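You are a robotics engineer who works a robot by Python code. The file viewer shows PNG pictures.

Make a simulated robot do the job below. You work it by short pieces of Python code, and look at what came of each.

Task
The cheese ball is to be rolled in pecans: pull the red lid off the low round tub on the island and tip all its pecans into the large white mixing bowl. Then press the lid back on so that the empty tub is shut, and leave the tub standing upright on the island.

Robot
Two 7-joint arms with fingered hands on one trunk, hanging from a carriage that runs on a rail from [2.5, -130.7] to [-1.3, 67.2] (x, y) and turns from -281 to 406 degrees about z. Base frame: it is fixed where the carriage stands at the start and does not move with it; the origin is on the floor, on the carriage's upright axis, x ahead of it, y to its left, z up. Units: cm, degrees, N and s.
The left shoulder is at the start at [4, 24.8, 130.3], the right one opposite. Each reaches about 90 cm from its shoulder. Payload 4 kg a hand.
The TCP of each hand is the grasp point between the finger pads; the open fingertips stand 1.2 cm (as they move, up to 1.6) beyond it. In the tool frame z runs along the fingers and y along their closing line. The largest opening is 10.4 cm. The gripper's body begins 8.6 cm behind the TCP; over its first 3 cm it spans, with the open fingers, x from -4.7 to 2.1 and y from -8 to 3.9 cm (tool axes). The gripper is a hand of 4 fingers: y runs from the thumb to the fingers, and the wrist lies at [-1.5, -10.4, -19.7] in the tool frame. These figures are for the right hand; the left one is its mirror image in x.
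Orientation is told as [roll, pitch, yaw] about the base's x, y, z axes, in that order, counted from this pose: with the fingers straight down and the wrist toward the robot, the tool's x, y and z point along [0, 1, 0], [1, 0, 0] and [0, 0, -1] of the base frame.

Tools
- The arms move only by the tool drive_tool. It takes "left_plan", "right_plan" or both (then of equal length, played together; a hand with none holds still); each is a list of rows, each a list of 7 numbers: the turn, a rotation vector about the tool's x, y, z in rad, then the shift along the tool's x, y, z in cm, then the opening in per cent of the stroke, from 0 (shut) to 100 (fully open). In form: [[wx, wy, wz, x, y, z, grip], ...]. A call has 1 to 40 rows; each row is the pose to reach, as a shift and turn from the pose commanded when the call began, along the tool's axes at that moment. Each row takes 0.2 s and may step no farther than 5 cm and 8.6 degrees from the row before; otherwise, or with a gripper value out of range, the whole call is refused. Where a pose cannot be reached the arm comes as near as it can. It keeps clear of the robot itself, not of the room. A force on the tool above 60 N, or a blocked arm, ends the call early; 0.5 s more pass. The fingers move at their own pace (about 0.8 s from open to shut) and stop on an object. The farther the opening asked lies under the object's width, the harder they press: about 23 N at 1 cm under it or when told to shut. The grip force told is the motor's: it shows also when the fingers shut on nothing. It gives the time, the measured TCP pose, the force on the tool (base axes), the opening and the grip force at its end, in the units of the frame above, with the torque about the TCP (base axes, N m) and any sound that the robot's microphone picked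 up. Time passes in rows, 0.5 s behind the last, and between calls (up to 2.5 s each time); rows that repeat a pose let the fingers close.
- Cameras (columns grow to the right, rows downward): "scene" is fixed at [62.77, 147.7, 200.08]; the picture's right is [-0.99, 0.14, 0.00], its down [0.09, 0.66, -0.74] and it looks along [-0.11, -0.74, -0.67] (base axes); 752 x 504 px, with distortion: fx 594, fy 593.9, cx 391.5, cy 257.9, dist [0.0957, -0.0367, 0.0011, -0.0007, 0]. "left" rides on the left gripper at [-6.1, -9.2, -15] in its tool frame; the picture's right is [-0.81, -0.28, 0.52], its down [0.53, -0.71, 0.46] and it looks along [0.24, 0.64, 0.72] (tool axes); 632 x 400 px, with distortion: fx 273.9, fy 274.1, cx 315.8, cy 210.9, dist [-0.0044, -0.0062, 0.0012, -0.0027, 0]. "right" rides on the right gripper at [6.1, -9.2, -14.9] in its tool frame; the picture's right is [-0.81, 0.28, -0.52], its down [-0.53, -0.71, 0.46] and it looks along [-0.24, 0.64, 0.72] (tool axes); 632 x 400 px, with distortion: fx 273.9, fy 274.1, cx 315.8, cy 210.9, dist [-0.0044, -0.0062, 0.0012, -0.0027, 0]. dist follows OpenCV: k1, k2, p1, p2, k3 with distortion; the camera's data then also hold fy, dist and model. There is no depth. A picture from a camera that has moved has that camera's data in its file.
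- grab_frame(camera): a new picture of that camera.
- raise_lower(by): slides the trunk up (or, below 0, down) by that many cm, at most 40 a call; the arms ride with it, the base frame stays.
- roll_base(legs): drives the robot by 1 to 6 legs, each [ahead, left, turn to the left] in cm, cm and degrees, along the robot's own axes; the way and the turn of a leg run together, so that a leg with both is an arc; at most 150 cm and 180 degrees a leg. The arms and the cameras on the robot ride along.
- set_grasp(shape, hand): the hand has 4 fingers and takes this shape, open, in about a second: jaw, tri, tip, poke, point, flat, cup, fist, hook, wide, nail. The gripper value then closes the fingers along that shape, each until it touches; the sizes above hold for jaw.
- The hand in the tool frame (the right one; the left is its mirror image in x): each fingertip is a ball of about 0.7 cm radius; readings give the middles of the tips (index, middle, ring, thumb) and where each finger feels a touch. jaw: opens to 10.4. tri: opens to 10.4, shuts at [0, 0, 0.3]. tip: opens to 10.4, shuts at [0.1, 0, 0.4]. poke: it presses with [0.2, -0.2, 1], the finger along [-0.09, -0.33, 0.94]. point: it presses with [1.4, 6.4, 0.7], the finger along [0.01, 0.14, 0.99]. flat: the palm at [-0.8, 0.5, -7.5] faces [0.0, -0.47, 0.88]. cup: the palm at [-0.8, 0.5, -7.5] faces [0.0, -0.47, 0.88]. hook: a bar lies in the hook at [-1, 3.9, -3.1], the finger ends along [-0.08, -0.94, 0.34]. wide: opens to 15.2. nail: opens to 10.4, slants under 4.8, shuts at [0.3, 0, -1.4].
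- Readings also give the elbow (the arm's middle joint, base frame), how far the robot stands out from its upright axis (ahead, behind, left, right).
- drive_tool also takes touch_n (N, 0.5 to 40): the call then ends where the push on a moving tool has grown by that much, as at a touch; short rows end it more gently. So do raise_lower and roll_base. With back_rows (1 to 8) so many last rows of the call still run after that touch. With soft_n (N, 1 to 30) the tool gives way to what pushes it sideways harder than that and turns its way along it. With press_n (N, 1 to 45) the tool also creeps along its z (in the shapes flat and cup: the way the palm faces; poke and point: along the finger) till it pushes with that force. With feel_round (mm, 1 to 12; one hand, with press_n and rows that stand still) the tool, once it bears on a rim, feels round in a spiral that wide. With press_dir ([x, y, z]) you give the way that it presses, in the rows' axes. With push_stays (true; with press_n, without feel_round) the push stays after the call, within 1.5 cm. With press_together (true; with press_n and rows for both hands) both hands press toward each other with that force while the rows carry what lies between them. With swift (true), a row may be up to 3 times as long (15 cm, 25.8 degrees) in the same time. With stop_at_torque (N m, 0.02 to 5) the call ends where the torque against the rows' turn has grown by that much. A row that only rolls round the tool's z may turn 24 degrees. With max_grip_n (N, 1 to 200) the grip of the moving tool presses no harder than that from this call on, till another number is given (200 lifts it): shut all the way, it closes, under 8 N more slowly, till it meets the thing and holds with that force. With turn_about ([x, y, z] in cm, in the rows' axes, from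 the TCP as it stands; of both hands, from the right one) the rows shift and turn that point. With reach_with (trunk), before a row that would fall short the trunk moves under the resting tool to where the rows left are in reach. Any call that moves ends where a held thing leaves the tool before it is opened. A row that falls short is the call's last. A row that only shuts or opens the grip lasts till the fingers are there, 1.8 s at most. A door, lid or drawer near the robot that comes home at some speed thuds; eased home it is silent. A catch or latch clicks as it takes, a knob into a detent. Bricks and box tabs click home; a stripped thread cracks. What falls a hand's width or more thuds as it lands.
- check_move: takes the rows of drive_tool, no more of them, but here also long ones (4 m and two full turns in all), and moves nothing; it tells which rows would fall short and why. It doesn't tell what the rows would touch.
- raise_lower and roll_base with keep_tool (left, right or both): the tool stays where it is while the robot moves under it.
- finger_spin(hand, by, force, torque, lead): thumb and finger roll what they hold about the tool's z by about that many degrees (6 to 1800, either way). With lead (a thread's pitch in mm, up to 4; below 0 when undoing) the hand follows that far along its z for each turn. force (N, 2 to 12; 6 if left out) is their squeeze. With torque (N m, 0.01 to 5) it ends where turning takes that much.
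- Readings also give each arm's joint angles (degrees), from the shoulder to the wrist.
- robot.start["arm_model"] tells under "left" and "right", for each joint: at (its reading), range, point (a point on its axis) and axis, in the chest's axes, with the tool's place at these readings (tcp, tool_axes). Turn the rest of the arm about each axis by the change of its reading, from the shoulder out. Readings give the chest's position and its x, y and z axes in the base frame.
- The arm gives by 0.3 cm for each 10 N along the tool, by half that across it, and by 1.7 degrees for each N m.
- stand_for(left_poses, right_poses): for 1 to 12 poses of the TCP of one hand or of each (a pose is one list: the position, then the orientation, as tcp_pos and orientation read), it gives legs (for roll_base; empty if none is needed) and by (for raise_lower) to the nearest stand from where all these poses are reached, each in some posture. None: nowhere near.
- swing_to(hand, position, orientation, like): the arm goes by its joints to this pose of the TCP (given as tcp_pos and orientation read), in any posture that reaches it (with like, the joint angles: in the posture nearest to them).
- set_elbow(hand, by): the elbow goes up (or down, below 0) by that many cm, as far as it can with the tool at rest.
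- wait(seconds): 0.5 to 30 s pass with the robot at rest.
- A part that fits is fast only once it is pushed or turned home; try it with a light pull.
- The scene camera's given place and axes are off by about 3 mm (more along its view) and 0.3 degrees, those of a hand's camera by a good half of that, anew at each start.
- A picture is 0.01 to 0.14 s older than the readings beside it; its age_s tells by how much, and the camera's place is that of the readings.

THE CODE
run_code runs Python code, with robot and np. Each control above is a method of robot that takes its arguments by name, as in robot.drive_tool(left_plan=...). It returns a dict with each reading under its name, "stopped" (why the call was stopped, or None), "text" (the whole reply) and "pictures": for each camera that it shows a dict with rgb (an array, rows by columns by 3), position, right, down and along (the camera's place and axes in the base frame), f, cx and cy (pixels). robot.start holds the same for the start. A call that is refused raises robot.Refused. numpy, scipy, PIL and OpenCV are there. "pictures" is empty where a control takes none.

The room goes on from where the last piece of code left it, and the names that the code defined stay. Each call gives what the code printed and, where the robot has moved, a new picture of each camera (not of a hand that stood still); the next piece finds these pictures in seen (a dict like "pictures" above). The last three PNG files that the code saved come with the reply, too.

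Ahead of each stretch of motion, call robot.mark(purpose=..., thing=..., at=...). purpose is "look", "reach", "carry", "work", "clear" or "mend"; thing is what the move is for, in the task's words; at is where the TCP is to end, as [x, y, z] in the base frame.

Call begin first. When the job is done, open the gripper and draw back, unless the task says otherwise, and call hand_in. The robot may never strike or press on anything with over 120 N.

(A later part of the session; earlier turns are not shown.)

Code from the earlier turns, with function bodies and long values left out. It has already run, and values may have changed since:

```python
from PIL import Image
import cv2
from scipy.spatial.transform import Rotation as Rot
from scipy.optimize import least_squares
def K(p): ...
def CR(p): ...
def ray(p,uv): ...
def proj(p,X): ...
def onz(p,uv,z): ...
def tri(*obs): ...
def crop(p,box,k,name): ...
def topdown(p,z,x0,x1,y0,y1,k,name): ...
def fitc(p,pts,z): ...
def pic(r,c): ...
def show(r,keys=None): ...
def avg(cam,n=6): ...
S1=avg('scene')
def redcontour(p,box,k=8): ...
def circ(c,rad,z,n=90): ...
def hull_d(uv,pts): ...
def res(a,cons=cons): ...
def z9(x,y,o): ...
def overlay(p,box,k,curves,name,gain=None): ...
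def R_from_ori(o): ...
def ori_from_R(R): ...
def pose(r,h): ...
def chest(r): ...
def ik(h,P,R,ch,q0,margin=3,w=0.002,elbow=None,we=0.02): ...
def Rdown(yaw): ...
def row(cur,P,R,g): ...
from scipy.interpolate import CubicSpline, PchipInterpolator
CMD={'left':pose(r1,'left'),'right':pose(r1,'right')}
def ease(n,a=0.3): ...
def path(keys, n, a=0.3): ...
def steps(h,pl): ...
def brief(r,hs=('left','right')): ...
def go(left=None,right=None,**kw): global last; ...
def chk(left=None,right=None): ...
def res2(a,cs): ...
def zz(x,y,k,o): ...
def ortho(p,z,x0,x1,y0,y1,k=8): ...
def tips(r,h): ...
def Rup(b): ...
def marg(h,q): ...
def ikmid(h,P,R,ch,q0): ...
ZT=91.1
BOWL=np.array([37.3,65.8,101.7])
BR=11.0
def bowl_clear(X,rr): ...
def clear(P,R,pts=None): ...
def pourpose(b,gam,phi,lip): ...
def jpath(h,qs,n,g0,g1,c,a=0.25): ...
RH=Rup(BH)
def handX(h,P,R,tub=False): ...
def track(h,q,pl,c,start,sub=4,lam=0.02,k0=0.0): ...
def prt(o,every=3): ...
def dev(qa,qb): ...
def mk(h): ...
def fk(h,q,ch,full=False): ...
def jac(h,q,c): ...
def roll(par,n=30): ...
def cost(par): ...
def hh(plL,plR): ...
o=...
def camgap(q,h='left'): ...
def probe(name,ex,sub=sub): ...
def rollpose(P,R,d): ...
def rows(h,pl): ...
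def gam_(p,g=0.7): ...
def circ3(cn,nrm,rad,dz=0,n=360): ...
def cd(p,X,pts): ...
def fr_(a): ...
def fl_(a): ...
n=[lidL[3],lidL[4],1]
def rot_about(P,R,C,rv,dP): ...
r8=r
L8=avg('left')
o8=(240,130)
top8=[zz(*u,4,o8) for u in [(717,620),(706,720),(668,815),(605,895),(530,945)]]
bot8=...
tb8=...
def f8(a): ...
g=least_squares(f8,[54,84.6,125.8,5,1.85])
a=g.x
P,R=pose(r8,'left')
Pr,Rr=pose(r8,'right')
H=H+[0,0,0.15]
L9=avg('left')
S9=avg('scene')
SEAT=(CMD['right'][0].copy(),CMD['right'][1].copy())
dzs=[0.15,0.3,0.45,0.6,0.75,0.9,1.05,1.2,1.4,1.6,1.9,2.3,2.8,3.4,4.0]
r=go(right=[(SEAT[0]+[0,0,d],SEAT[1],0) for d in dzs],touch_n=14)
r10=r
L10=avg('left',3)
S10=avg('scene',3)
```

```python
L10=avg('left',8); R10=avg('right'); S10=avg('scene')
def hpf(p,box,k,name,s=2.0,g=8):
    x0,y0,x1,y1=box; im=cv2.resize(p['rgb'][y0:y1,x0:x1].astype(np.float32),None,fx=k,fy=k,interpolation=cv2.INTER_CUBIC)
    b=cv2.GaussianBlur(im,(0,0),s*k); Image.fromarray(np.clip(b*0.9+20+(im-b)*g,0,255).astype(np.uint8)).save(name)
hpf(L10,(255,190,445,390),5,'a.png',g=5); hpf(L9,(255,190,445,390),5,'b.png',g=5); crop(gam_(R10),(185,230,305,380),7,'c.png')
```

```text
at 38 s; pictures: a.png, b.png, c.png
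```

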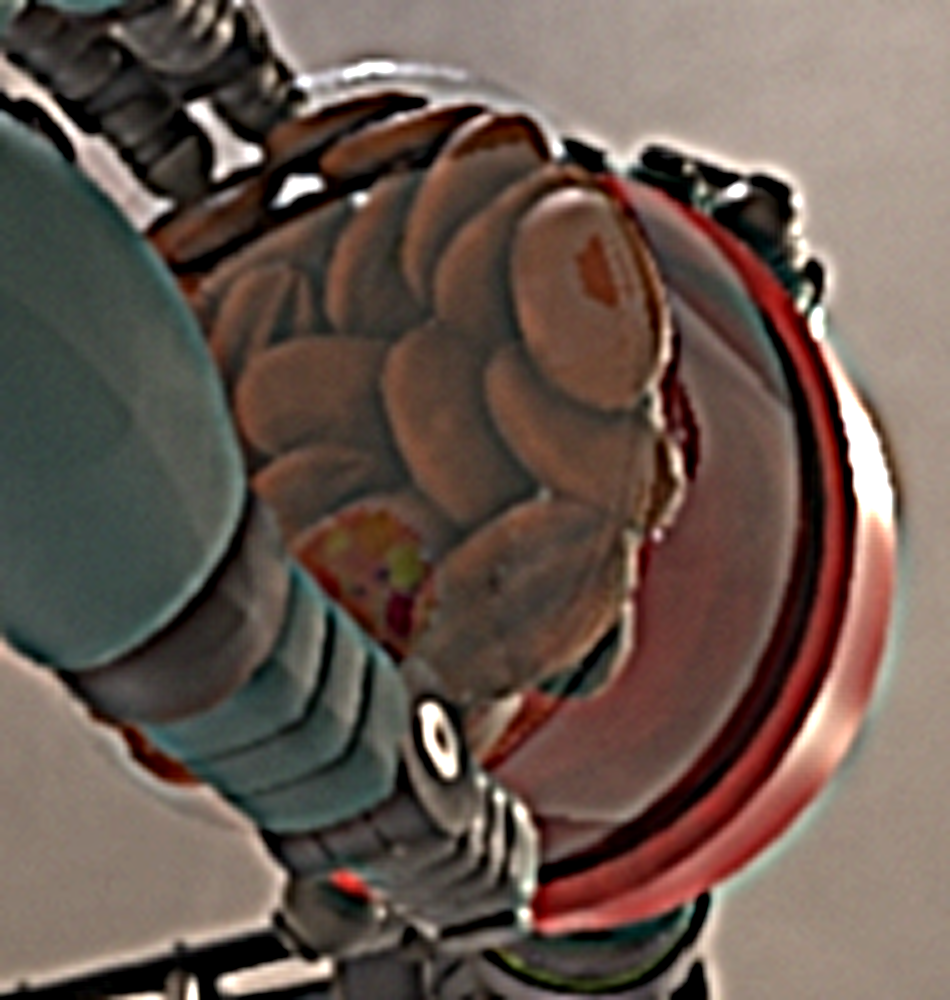

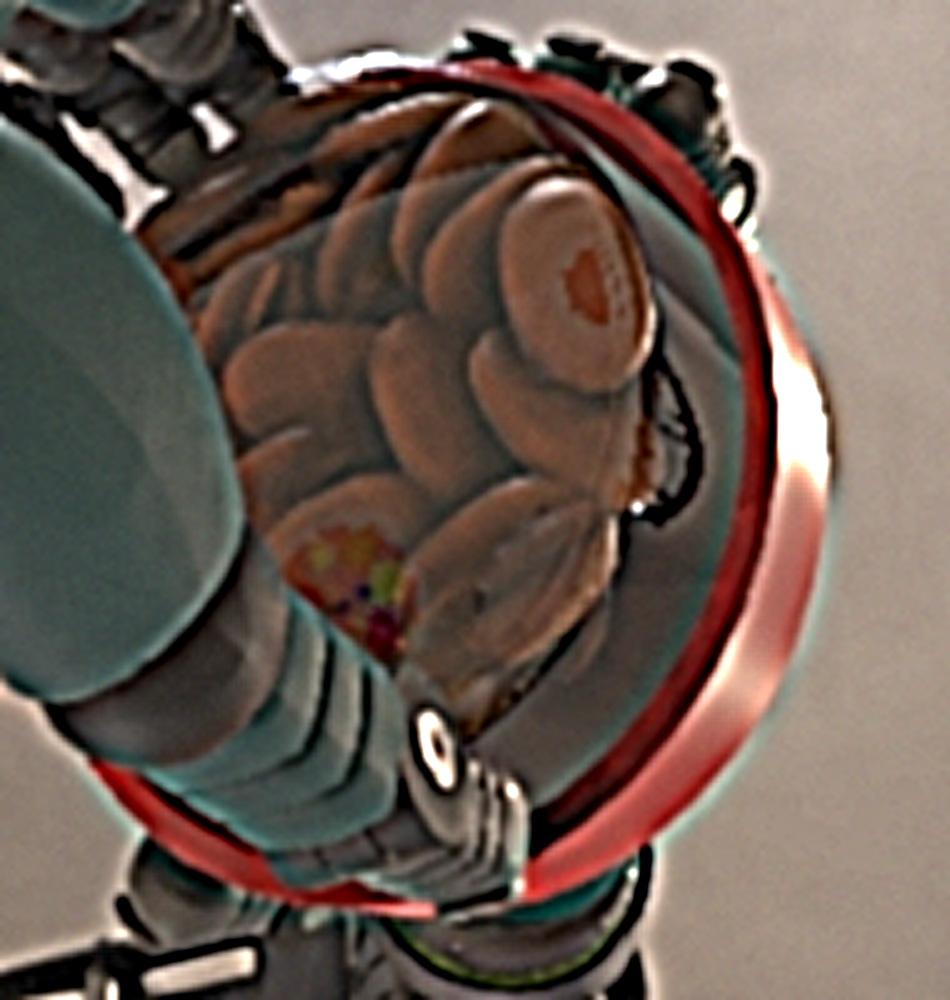

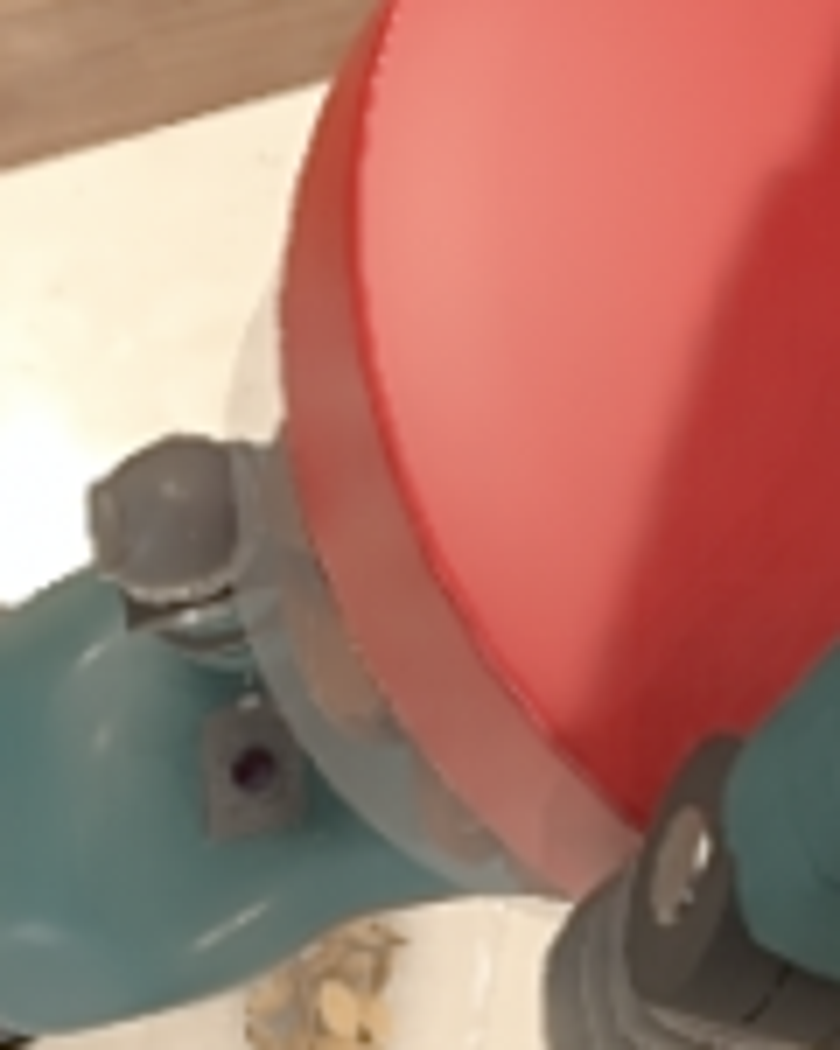

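```python
def shift(pa,pb,box):
    x0,y0,x1,y1=box; k=8
    A=cv2.resize(pa['rgb'][y0:y1,x0:x1].astype(np.float32),None,fx=k,fy=k,interpolation=cv2.INTER_CUBIC)
    B=cv2.resize(pb['rgb'][y0-8:y1+8,x0-8:x1+8].astype(np.float32),None,fx=k,fy=k,interpolation=cv2.INTER_CUBIC)
    cc=cv2.matchTemplate(B,A,cv2.TM_CCOEFF_NORMED); i=np.unravel_index(cc.argmax(),cc.shape); return (np.array(i[::-1])-8*k)/k,round(float(cc.max()),2)
Lp=r10['pictures']['left']; Ln=avg('left',2)
for box in ((310,235,370,290),(355,225,385,275),(315,200,350,215)): print(shift(L8,L9,box),shift(L9,Lp,box),shift(Lp,L10,box),shift(Lp,Ln,box))
o=(255,190)
foot=[zz(*u,5,o) for u in [(300,80),(370,62),(450,68),(520,100),(600,175),(650,260),(662,350),(648,450),(625,540),(590,620),(540,690)]]
rim=[zz(*u,5,o) for u in [(700,235),(760,320),(795,430),(798,520),(775,630),(720,735),(640,810)]]
rimb=[zz(*u,5,o) for u in [(105,725),(150,780),(235,822)]]
rimR=[zz(*u,7,(185,230)) for u in [(270,290),(238,350),(222,420),(228,540),(255,660),(310,770),(380,850),(450,890)]]
P,R=pose(r10,'left')
def ft(a):
    n=[a[3],a[4],1]
    return np.r_[cd(L10,circ3(a[:3],n,5.0),foot),cd(L10,circ3(a[:3],n,a[5],a[6]),rim),cd(R10,circ3(a[:3],n,a[5],a[6]),rimR),(a[5]-5.45)*5,(a[6]-3.9)*3]
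g=least_squares(ft,[53.7,84.6,124.3,0,0,5.45,3.9],loss='soft_l1'); a=g.x; print(a,np.degrees(a[3:5]),g.fun.round(1)); print('foot in tool',R.T@(a[:3]-P))
n=[a[3],a[4],1]
overlay(gam_(L10),(255,190,445,390),5,[circ3(a[:3],n,5,0,120),circ3(a[:3],n,a[5],a[6],120),tips(r10,'left')],'a.png')
overlay(gam_(S10),(335,280,445,390),9,[circ3(a[:3],n,5,0,120),circ3(a[:3],n,a[5],a[6],120),tips(r10,'left')],'b.png')
```

```text
Traceback (most recent call last):
  File "code46", line 7, in <module>
    Lp=r10['pictures']['left']; Ln=avg('left',2)
       ~~~~~~~~~~~~~~~^^^^^^^^
KeyError: 'left'
at 38 s; pictures: none, as the robot has not moved
```

```python
Ln=avg('left',2); Lp=seen.get('left',Ln)
for box in ((310,235,370,290),(355,225,385,275),(315,200,350,215)): print(shift(L8,L9,box),shift(L9,Lp,box),shift(Lp,L10,box),shift(L10,Ln,box))
o=(255,190)
foot=[zz(*u,5,o) for u in [(300,80),(370,62),(450,68),(520,100),(600,175),(650,260),(662,350),(648,450),(625,540),(590,620),(540,690)]]
rim=[zz(*u,5,o) for u in [(700,235),(760,320),(795,430),(798,520),(775,630),(720,735),(640,810)]]
rimR=[zz(*u,7,(185,230)) for u in [(270,290),(238,350),(222,420),(228,540),(255,660),(310,770),(380,850),(450,890)]]
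P,R=pose(r10,'left')
def ft(a):
    n=[a[3],a[4],1]
    return np.r_[cd(L10,circ3(a[:3],n,5.0),foot),cd(L10,circ3(a[:3],n,a[5],a[6]),rim),cd(R10,circ3(a[:3],n,a[5],a[6]),rimR),(a[5]-5.45)*5,(a[6]-3.9)*3]
g=least_squares(ft,[53.7,84.6,124.3,0,0,5.45,3.9],loss='soft_l1'); a=g.x; print(a,np.degrees(a[3:5]),g.fun.round(1)); print('foot in tool',R.T@(a[:3]-P))
n=[a[3],a[4],1]
overlay(gam_(L10),(255,190,445,390),5,[circ3(a[:3],n,5,0,120),circ3(a[:3],n,a[5],a[6],120),tips(r10,'left')],'a.png')
overlay(gam_(S10),(335,280,445,390),9,[circ3(a[:3],n,5,0,120),circ3(a[:3],n,a[5],a[6],120),tips(r10,'left')],'b.png')
```

```text
(array([ 1.5 , -0.88]), 0.98) (array([2.75, 3.5 ]), 0.94) (array([0., 0.]), 0.99) (array([0., 0.]), 1.0)
(array([ 1.75, -0.75]), 0.97) (array([3.5 , 2.25]), 0.68) (array([0., 0.]), 0.99) (array([0., 0.]), 1.0)
(array([ 0.88, -0.75]), 0.99) (array([0.62, 2.38]), 0.79) (array([0., 0.]), 1.0) (array([0., 0.]), 1.0)
[ 53.74  84.79 123.73  -0.05  -0.03   5.61   3.43] [-2.99 -1.66] [-0.6  0.5  0.4 -0.5 -0.9  0.8  0.2 -1.1 -0.5  0.4  0.7 -0.1  0.2  0.7  0.7  0.5 -0.4 -3.1 -3.6 -1.1  0.2  0.3  1.1  1.2  0.4 -2.1  0.8 -1.4]
foot in tool [ 0.36 -0.41 -0.79]
at 41 s; pictures: a.png, b.png
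```

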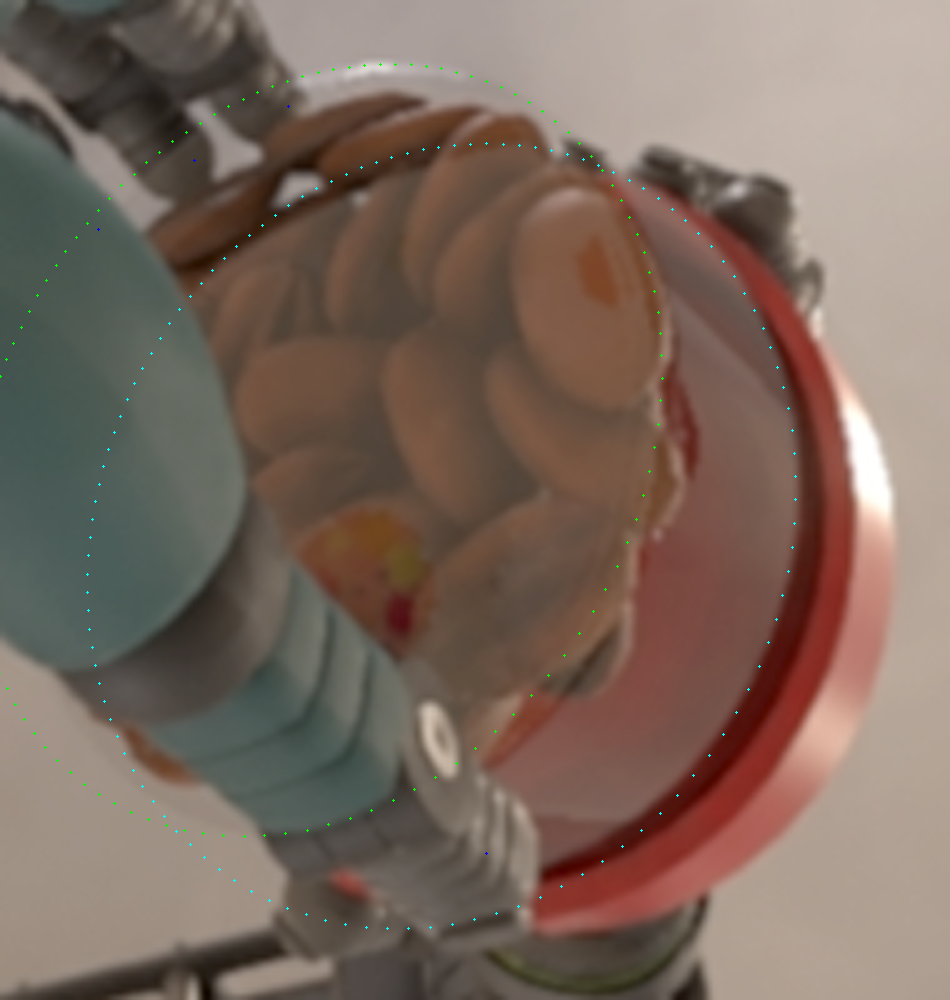

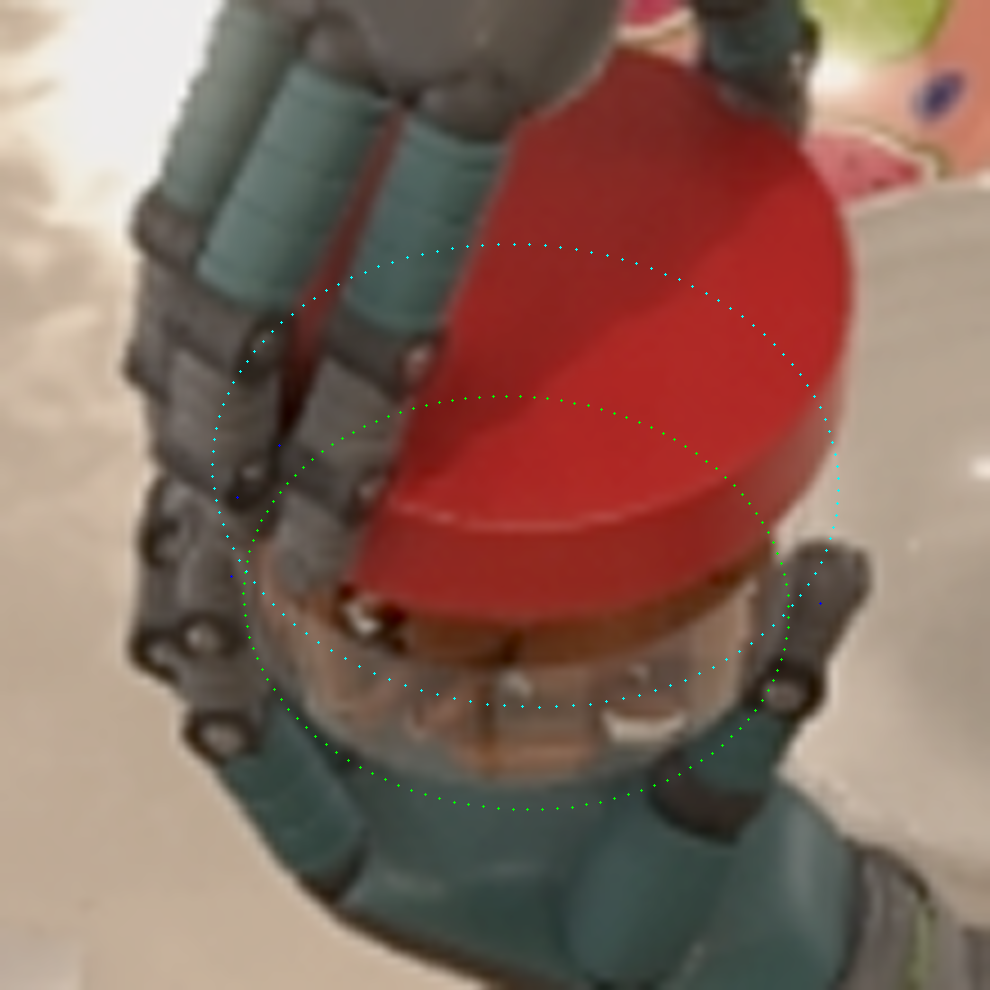

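```python
c=chest(r10); qL=np.array(r10['left_joint angles']); qR=np.array(r10['right_joint angles'])
def pourkeys(b,gam,tab):
    g=np.array([np.cos(np.radians(gam)),np.sin(np.radians(gam)),0]); t=np.array(tab,float)
    fz=PchipInterpolator(t[:,0],t[:,1]); fb=PchipInterpolator(t[:,0],t[:,2])
    return lambda phi:pourpose(b,gam,phi,np.r_[BOWL[:2],float(fz(phi))]-float(fb(phi))*g)
tab=[(20,122.3,4.5),(30,119,4.5),(40,115.5,4.5),(50,112,4.5),(60,108.8,4.3),(70,106.8,4.2),(80,105.6,4),(100,104,4),(120,103.5,4),(145,103.5,4)]
pk=pourkeys(-30,-105,tab)
P25,R25=pk(25)
mid=(np.array([47.5,79.5,124.6]),Rot.from_rotvec(Rot.from_matrix(R25@Rup(-30).T).as_rotvec()*0.2).as_matrix()@Rup(-23))
app=path([(*CMD['left'],0),(*mid,0),(P25,R25,0)],200,a=0.01)
phis=[31,36.5,42,47,52,56.5,61,65.5,70,74.5,79,84,89,94.5,100,106,113,120,127,133,138,140,140,140]
plL=[app[int(s*199)] for s in (0.02,0.08,0.19,0.33,0.48,0.62,0.76,0.89,1)]+[(*pk(p),0) for p in phis]
PRw=SEAT[0]+[0,0,7]
plR=path([(*CMD['right'],0),(PRw,SEAT[1],0)],4); plR+=[plR[-1]]*(len(plL)-4)
o=track('left',qL,plL,c,CMD['left'],k0=0.002)
for i in range(0,len(plL),2):
    q=o[i][0]; p,T,pts,_=fk('left',q,c,True)
    A,ra=handX('left',plL[i][0],plL[i][1],True); A=np.r_[A,np.linspace(pts[3],pts[5],6)]; ra=np.r_[ra,[7,5,5,5,5,6]]
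    B,rb=handX('right',*plR[i][:2]); B=np.r_[B,circ(plR[i][0],5.9,plR[i][0][2]-1.3,16)]; rb=np.r_[rb,np.zeros(16)]
    print(i+1,round(np.degrees(np.arccos(T[2,2]))),plL[i][0].round(1),q.round(0),'elb',pts[3].round(0),'clr',np.round(clear(p,T,pts),1),'hands',round((np.linalg.norm(A[:,None]-B[None],axis=2)-ra[:,None]-rb[None]).min(),1),'smin',np.linalg.svd(jac('left',q,c))[1][-1].round(3))
_=chk(left=plL,right=plR)
overlay(S1,(390,280,520,410),7,[circ(BOWL,BR,BOWL[2]),circ(BOWL,5,ZT+.5)],'a.png')
```

```text
1 0 [ 53.7  84.7 124.6] [ 42.  26. -76.  76.  66.  75. 153.] elb [ 18. 106. 118.] clr [4.4 7.8] hands 2.1 smin 0.109
3 2 [ 50.8  82.  124.6] [ 41.  27. -78.  81.  64.  74. 151.] elb [ 17. 107. 118.] clr [2.5 7.8] hands 4.0 smin 0.116
5 7 [ 46.5  79.  124.5] [ 40.  31. -82.  89.  60.  72. 149.] elb [ 15. 109. 118.] clr [1.9 7.9] hands 4.1 smin 0.124
7 17 [ 42.9  77.2 122.9] [ 41.  36. -86.  93.  54.  68. 146.] elb [ 14. 111. 119.] clr [3.6 7.2] hands 6.1 smin 0.127
9 25 [ 40.3  76.6 120.5] [ 41.  39. -90.  95.  48.  66. 146.] elb [ 13. 113. 120.] clr [5.2 6.1] hands 9.4 smin 0.128
11 36 [ 40.3  76.5 117.9] [ 44.  42. -92.  93.  43.  62. 144.] elb [ 14. 114. 121.] clr [5.3 5.7] hands 11.6 smin 0.125
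13 47 [ 40.2  76.2 115.4] [ 47.  44. -95.  92.  38.  58. 143.] elb [ 14. 115. 122.] clr [4.6 5.8] hands 14.0 smin 0.122
15 56 [ 40.1  75.6 113.2] [ 49.  45. -96.  92.  34.  53. 141.] elb [ 14. 115. 123.] clr [3.8 6.2] hands 16.4 smin 0.12
17 65 [ 39.9  74.9 111.8] [ 52.  47. -98.  94.  31.  46. 138.] elb [ 14. 116. 125.] clr [3.1 7.7] hands 18.3 smin 0.119
19 74 [ 39.7  74.1 111.2] [  55.   48. -100.   98.   28.   38.  137.] elb [ 14. 117. 126.] clr [ 3.1 10. ] hands 18.3 smin 0.115
21 84 [ 39.4  73.1 110.9] [  59.   50. -102.  103.   25.   28.  136.] elb [ 14. 118. 128.] clr [ 3.2 13. ] hands 16.3 smin 0.103
23 94 [ 39.1  72.1 110.5] [  65.   51. -105.  109.   21.   17.  136.] elb [ 15. 118. 130.] clr [ 3.3 12.9] hands 14.6 smin 0.087
25 106 [ 38.8  70.8 110.4] [  74.   50. -111.  114.   19.    4.  137.] elb [ 17. 118. 133.] clr [ 3.9 12.4] hands 13.4 smin 0.077
27 120 [ 38.4  69.2 110.2] [  86.   45. -119.  120.   21.  -11.  136.] elb [ 20. 117. 137.] clr [ 4.6 12.1] hands 12.9 smin 0.079
29 133 [ 38.   67.8 110. ] [  95.   37. -123.  124.   26.  -25.  134.] elb [ 23. 114. 141.] clr [ 5.1 12.1] hands 12.2 smin 0.086
31 140 [ 37.8  67.  109.7] [  98.   32. -123.  125.   30.  -33.  132.] elb [ 25. 111. 142.] clr [ 5.4 12.1] hands 12.7 smin 0.09
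33 140 [ 37.8  67.  109.7] [  97.   33. -123.  125.   31.  -33.  131.] elb [ 25. 112. 142.] clr [ 5.4 12.1] hands 12.7 smin 0.09
L steps (np.float64(2.82), np.float64(7.0))
R steps (np.float64(0.98), np.float64(0.0))
every row is in reach
left fingertips at the last pose, as now bent (base frame): [[42.6, 66.1, 108.9], [42.6, 67.5, 107.8], [42.0, 69.0, 107.1], [32.0, 67.3, 110.4]]
right fingertips at the last pose, as now bent (base frame): [[57.8, 90.1, 134.2], [58.7, 88.7, 133.8], [59.7, 87.2, 134.0], [48.6, 81.1, 134.0]]
at 43 s; pictures: scene, a.png
```

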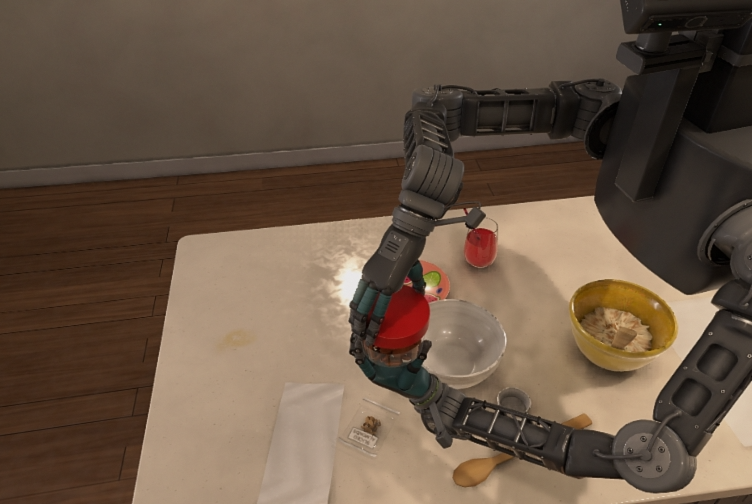

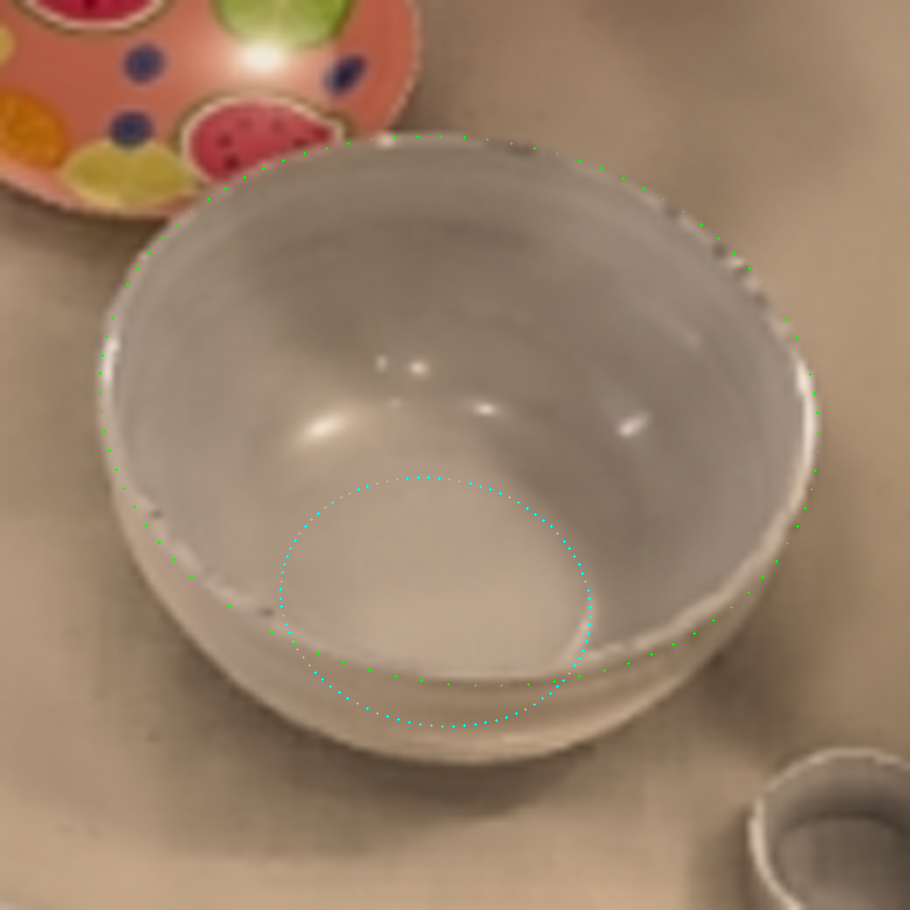

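```python
BOWL=np.array([37.1,66.0,101.7]); pk=pourkeys(-30,-105,tab); P25,R25=pk(25)
mid=(np.array([47.3,81.2,125.0]),mid[1])
app=path([(*CMD['left'],0),(*mid,0),(P25,R25,0)],200,a=0.01)
phis=[31,36.5,41.5,46,50,54,58,62,66,70,74,78,82,86,90,94.5,99,104,110,116,123,130,135,139,140,140,140]
plL=[app[int(s*199)] for s in (0.02,0.08,0.19,0.33,0.48,0.62,0.76,0.89,1)]+[(*pk(p),0) for p in phis]
plR=path([(*CMD['right'],0),(PRw,SEAT[1],0)],4); plR+=[plR[-1]]*(len(plL)-4)
print(np.round([min(clear(*k[:2])) for k in plL],1)); _=chk(left=plL,right=plR)
robot.mark(purpose='work',thing='pecans, tipped from the tub into the large white mixing bowl',at=[float(x) for x in plL[-1][0]])
r=go(left=plL,right=plR); brief(r); r11=r
L11=avg('left',3); S11=avg('scene',3)
crop(gam_(L11),(200,100,520,400),3,'a.png'); crop(gam_(S11),(370,260,550,430),6,'b.png')
```

```text
[4.3 4.  3.4 3.1 3.4 4.  4.7 5.3 5.2 5.4 5.3 5.1 4.7 4.3 4.  3.7 3.3 3.1 3.  3.  3.1 3.2 3.2 3.2 3.3 3.5 3.8 4.1 4.4 4.7 5.  5.2 5.3 5.4 5.4 5.4]
L steps (np.float64(2.7), np.float64(7.0))
R steps (np.float64(0.98), np.float64(0.0))
every row is in reach
left fingertips at the last pose, as now bent (base frame): [[42.4, 66.3, 108.9], [42.4, 67.7, 107.8], [41.8, 69.2, 107.1], [31.8, 67.5, 110.4]]
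right fingertips at the last pose, as now bent (base frame): [[57.8, 90.1, 134.2], [58.7, 88.7, 133.8], [59.7, 87.2, 134.0], [48.6, 81.1, 134.0]]
stopped: stopped in row 33 (left hand): the held thing left the tool; the commanded pose is now the measured one
time_s: 53.0
left_tcp_pos: [38.05, 68.26, 110.11]
left_orientation: [-48.5, 11.2, -5.2]
left_wrist_force: [-0.4, -0.5, 0.9]
left_wrist_torque: [0.02, 0.01, 0.0]
left_width: 2.73
left_gripper_force: 0.1
left_shape: wide
left_fingertips: [[-0.59, 2.0, 0.36], [1.05, 2.9, 0.36], [2.68, 2.91, 0.06], [0.05, -1.55, 0.29]]
left_joint angles: [94.0, 38.8, -123.2, 123.3, 24.0, -22.3, 135.3]
left_elbow: [22.3, 114.72, 140.38]
right_tcp_pos: [53.17, 85.43, 134.1]
right_orientation: [1.4, -1.0, 41.9]
right_wrist_force: [-0.1, 0.3, -0.4]
right_wrist_torque: [0.01, 0.04, 0.01]
right_width: 10.89
right_gripper_force: 22.5
right_shape: wide
right_fingertips: [[0.51, 6.34, 0.02], [-1.12, 6.2, 0.32], [-2.78, 5.99, 0.14], [0.02, -6.37, -0.01]]
right_touch: [[0.68, 5.79, -0.98], [-1.15, 5.78, 0.25], [-2.56, 5.48, -0.23], [-0.02, -5.72, -1.02]]
right_joint angles: [94.5, 12.9, -75.0, 85.0, -110.2, 76.0, -139.7]
right_elbow: [38.63, 43.42, 143.78]
left joints allow a turn about the tool's z of: [360.0, -110.0]
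right joints allow a turn about the tool's z of: [100.0, -20.0]
chest position: [-1.32, 66.83, 140.27]
stopped in row 33 (left hand): the held thing left the tool; the commanded pose is now the measured one
at 54 s; pictures: scene, right, left, a.png, b.png
```

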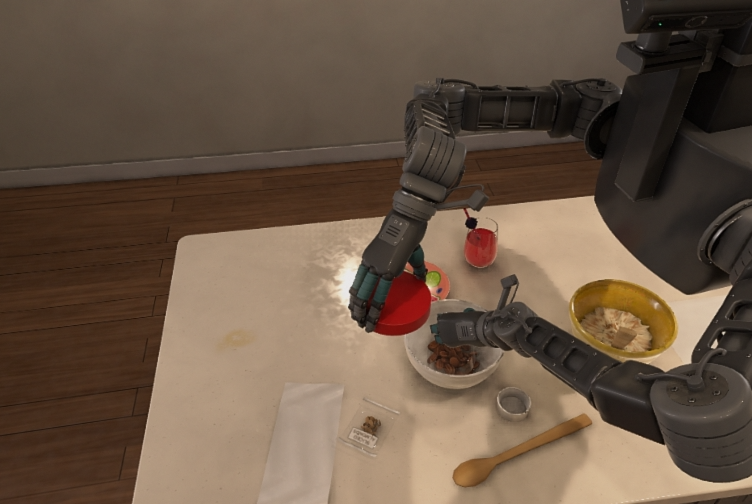

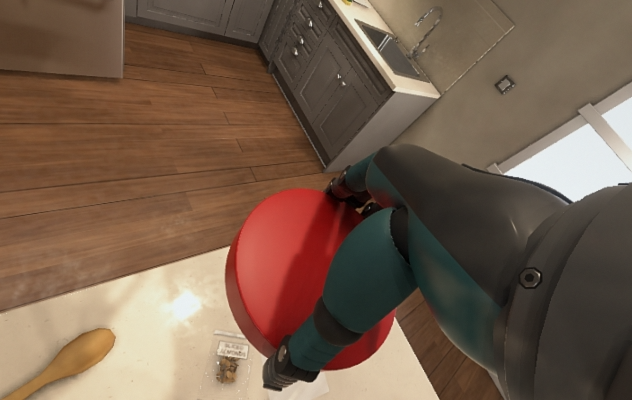

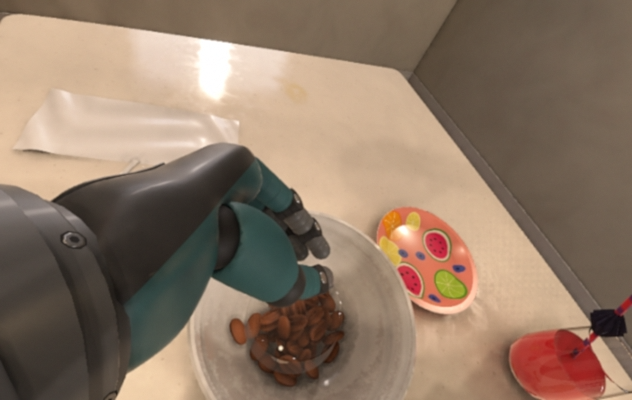

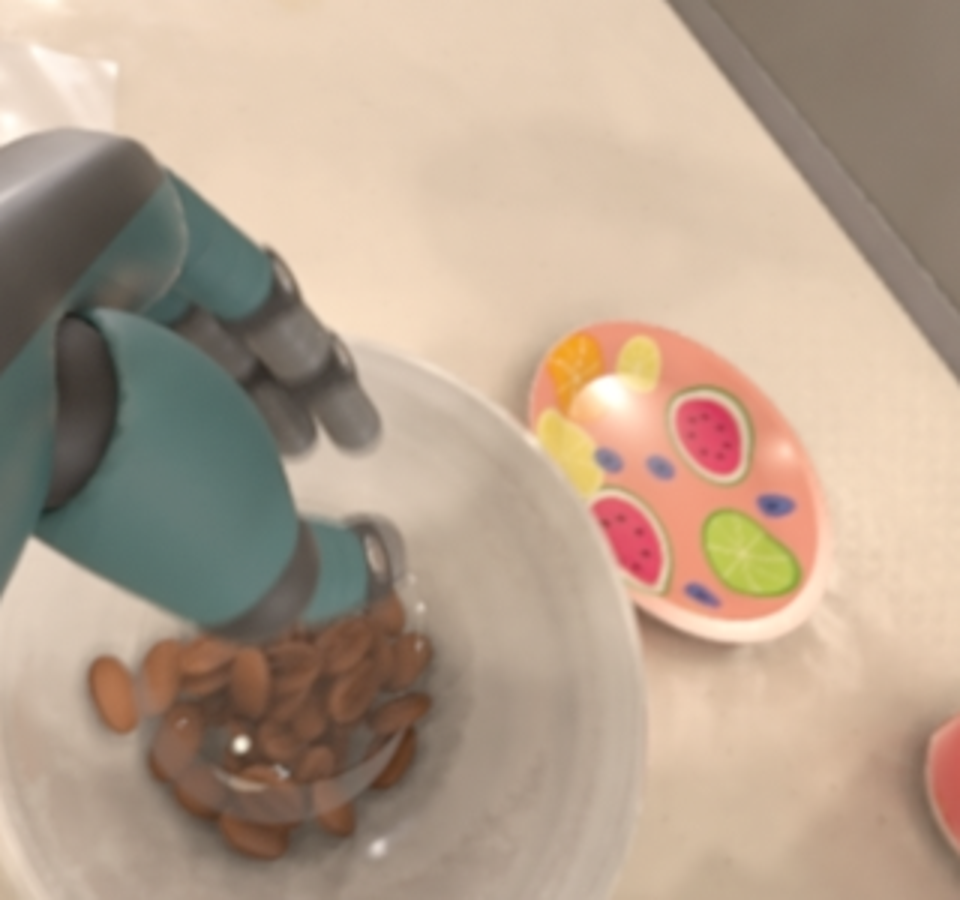

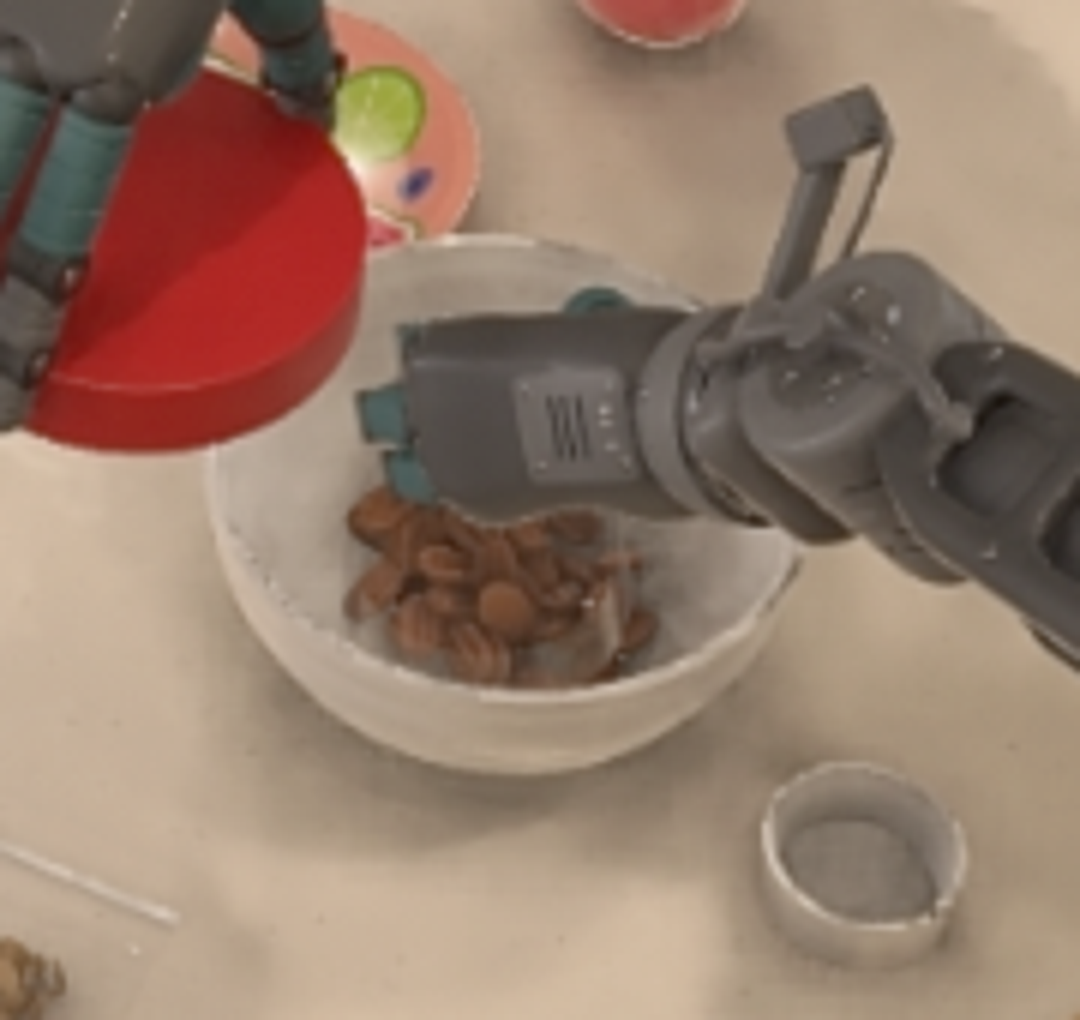

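```python
L11=avg('left',10); S11=avg('scene',10)
hpf(L11,(215,245,375,400),7,'a.png',s=2.5,g=5); hpf(S11,(410,310,500,390),12,'b.png',s=2.0,g=4)
crop(gam_(L11),(215,245,375,400),7,'c.png')
```

```text
at 56 s; pictures: a.png, b.png, c.png
```

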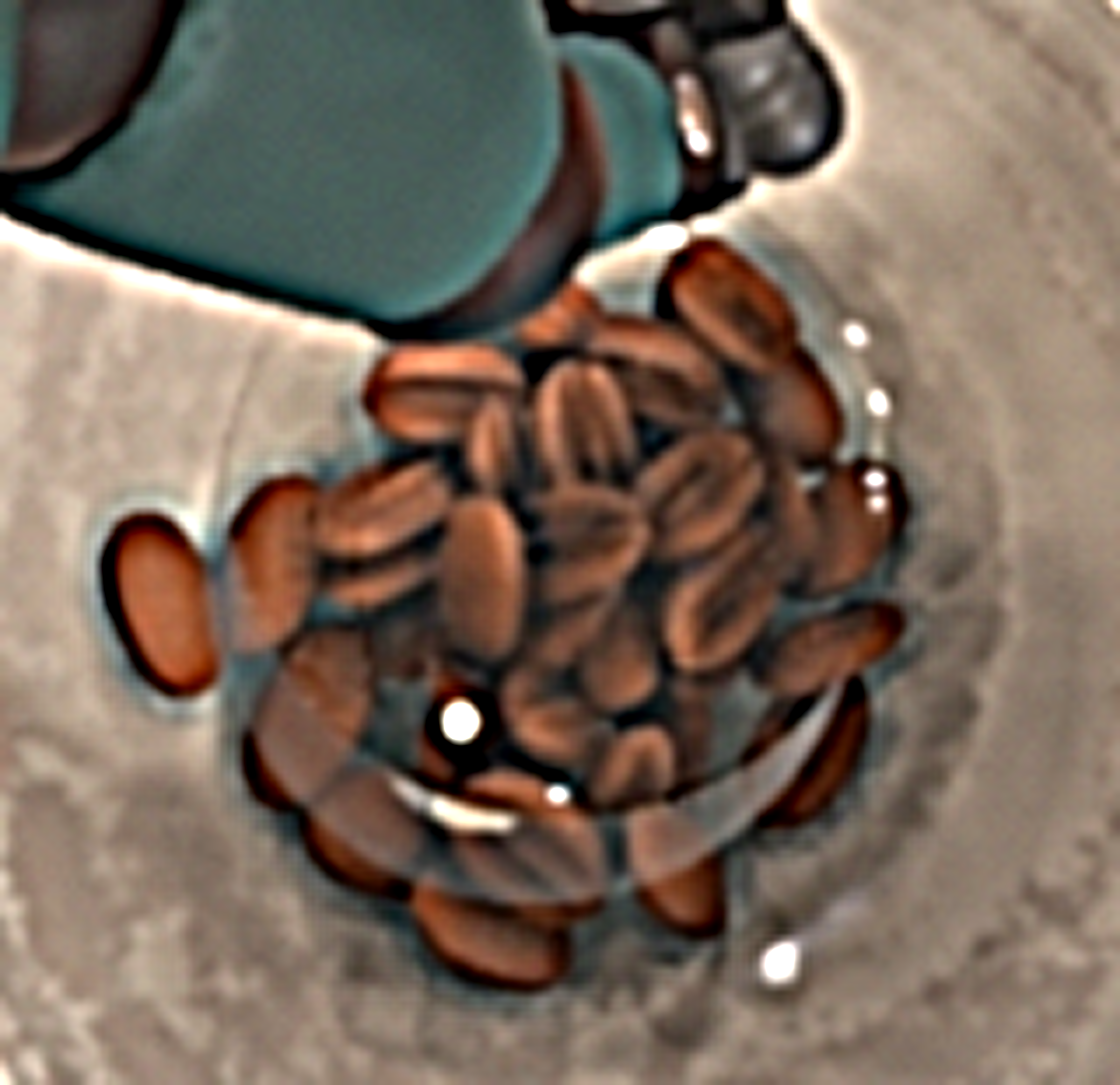

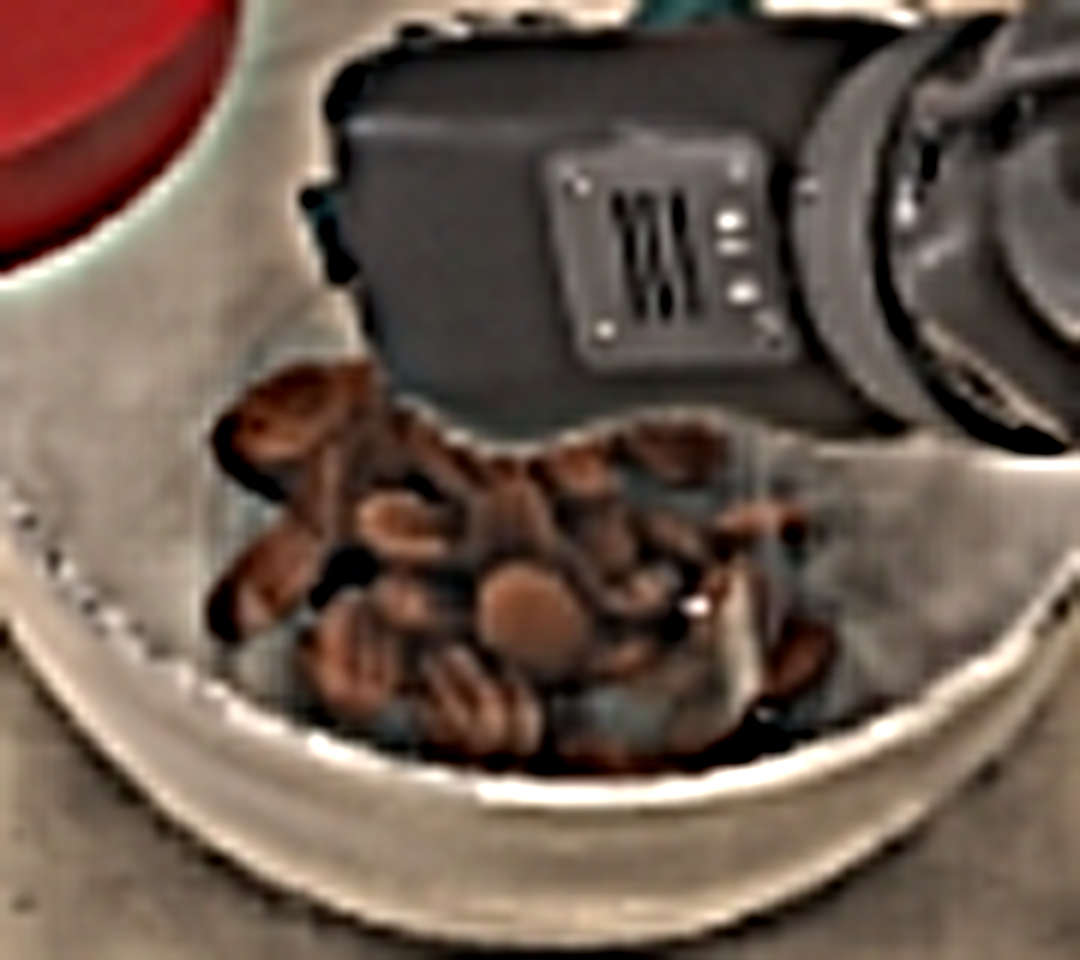

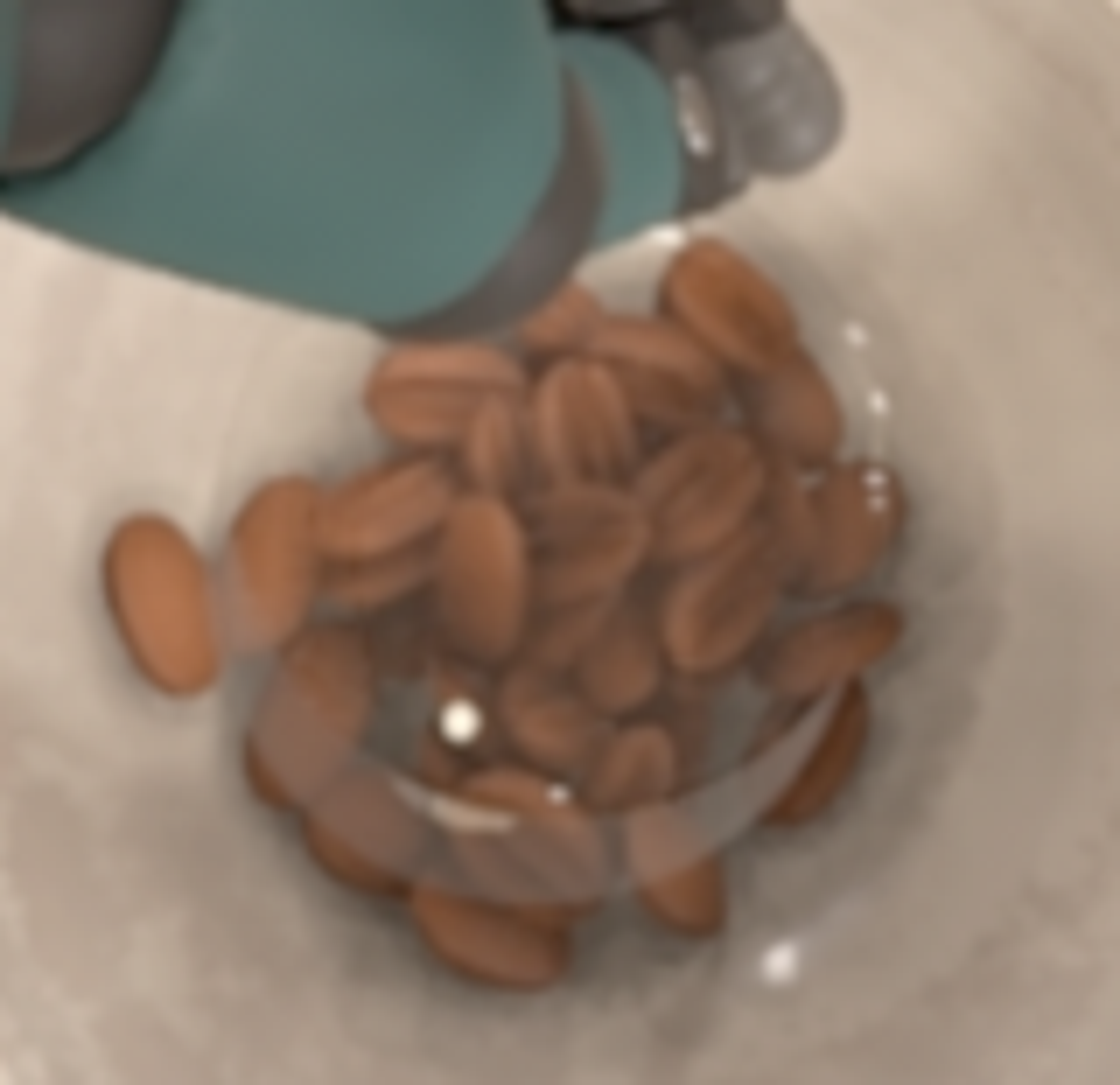

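```python
o=(215,245)
cA=[zz(*u,7,o) for u in [(222,470),(255,360),(665,235),(855,335),(878,402),(875,490),(825,690),(750,760),(640,805),(470,808),(390,772),(290,690)]]
cB=[zz(*u,7,o) for u in [(220,640),(255,740),(330,830),(420,885),(530,907),(640,885),(740,830),(820,740)]]
sil=[zz(*u,12,(410,310)) for u in [(207,480),(205,560),(210,650),(228,400),(270,345),(755,450),(775,560),(770,680)]]
print(L11['position'])
def tubfit(rA,rB,use_scene=True):
    def f(a):
        n=[a[3],a[4],1]; A=circ3(a[:3],n,rA); B=circ3(a[:3],n,rB,-a[5])
        e=[cd(L11,A,cA),cd(L11,B,cB),[(a[5]-3.9)*3]]
        if use_scene: e.append(cd(S11,np.r_[A,B],np.array(sil)+[1.5,1.5])*0.7)
        return np.concatenate(e)
    g=least_squares(f,[37,66,98,0,0,3.9],loss='soft_l1'); return g
for nm,(ra,rb) in (('inverted',(5.0,5.5)),('upright',(5.5,5.0))):
    for us in (False,True):
        g=tubfit(ra,rb,us); print(nm,us,g.x,np.degrees(g.x[3:5]),round(g.cost,1))
g=tubfit(5.0,5.5); a=g.x; n=[a[3],a[4],1]
overlay(gam_(L11),(215,245,375,400),7,[circ3(a[:3],n,5,0,120),circ3(a[:3],n,5.5,-a[5],120)],'a.png')
overlay(gam_(S11),(400,295,510,395),10,[circ3(a[:3],n,5,0,120),circ3(a[:3],n,5.5,-a[5],120),circ(BOWL,BR,BOWL[2])],'b.png')
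overlay(gam_(L11),(170,190,440,400),4,[circ(BOWL,BR,BOWL[2])],'c.png')
```

```text
[ 32.7   76.03 125.86]
inverted False [38.35 66.48 96.52  0.12  0.16  3.84] [6.63 9.32] 9.8
inverted True [38.34 66.5  96.63  0.12  0.16  3.68] [7.15 9.16] 15.2
upright False [38.48 66.03 94.83  0.43  0.04  3.73] [24.43  2.49] 11.6
upright True [38.38 66.24 95.47  0.47  0.04  3.39] [27.04  2.4 ] 17.6
at 56 s; pictures: a.png, b.png, c.png
```

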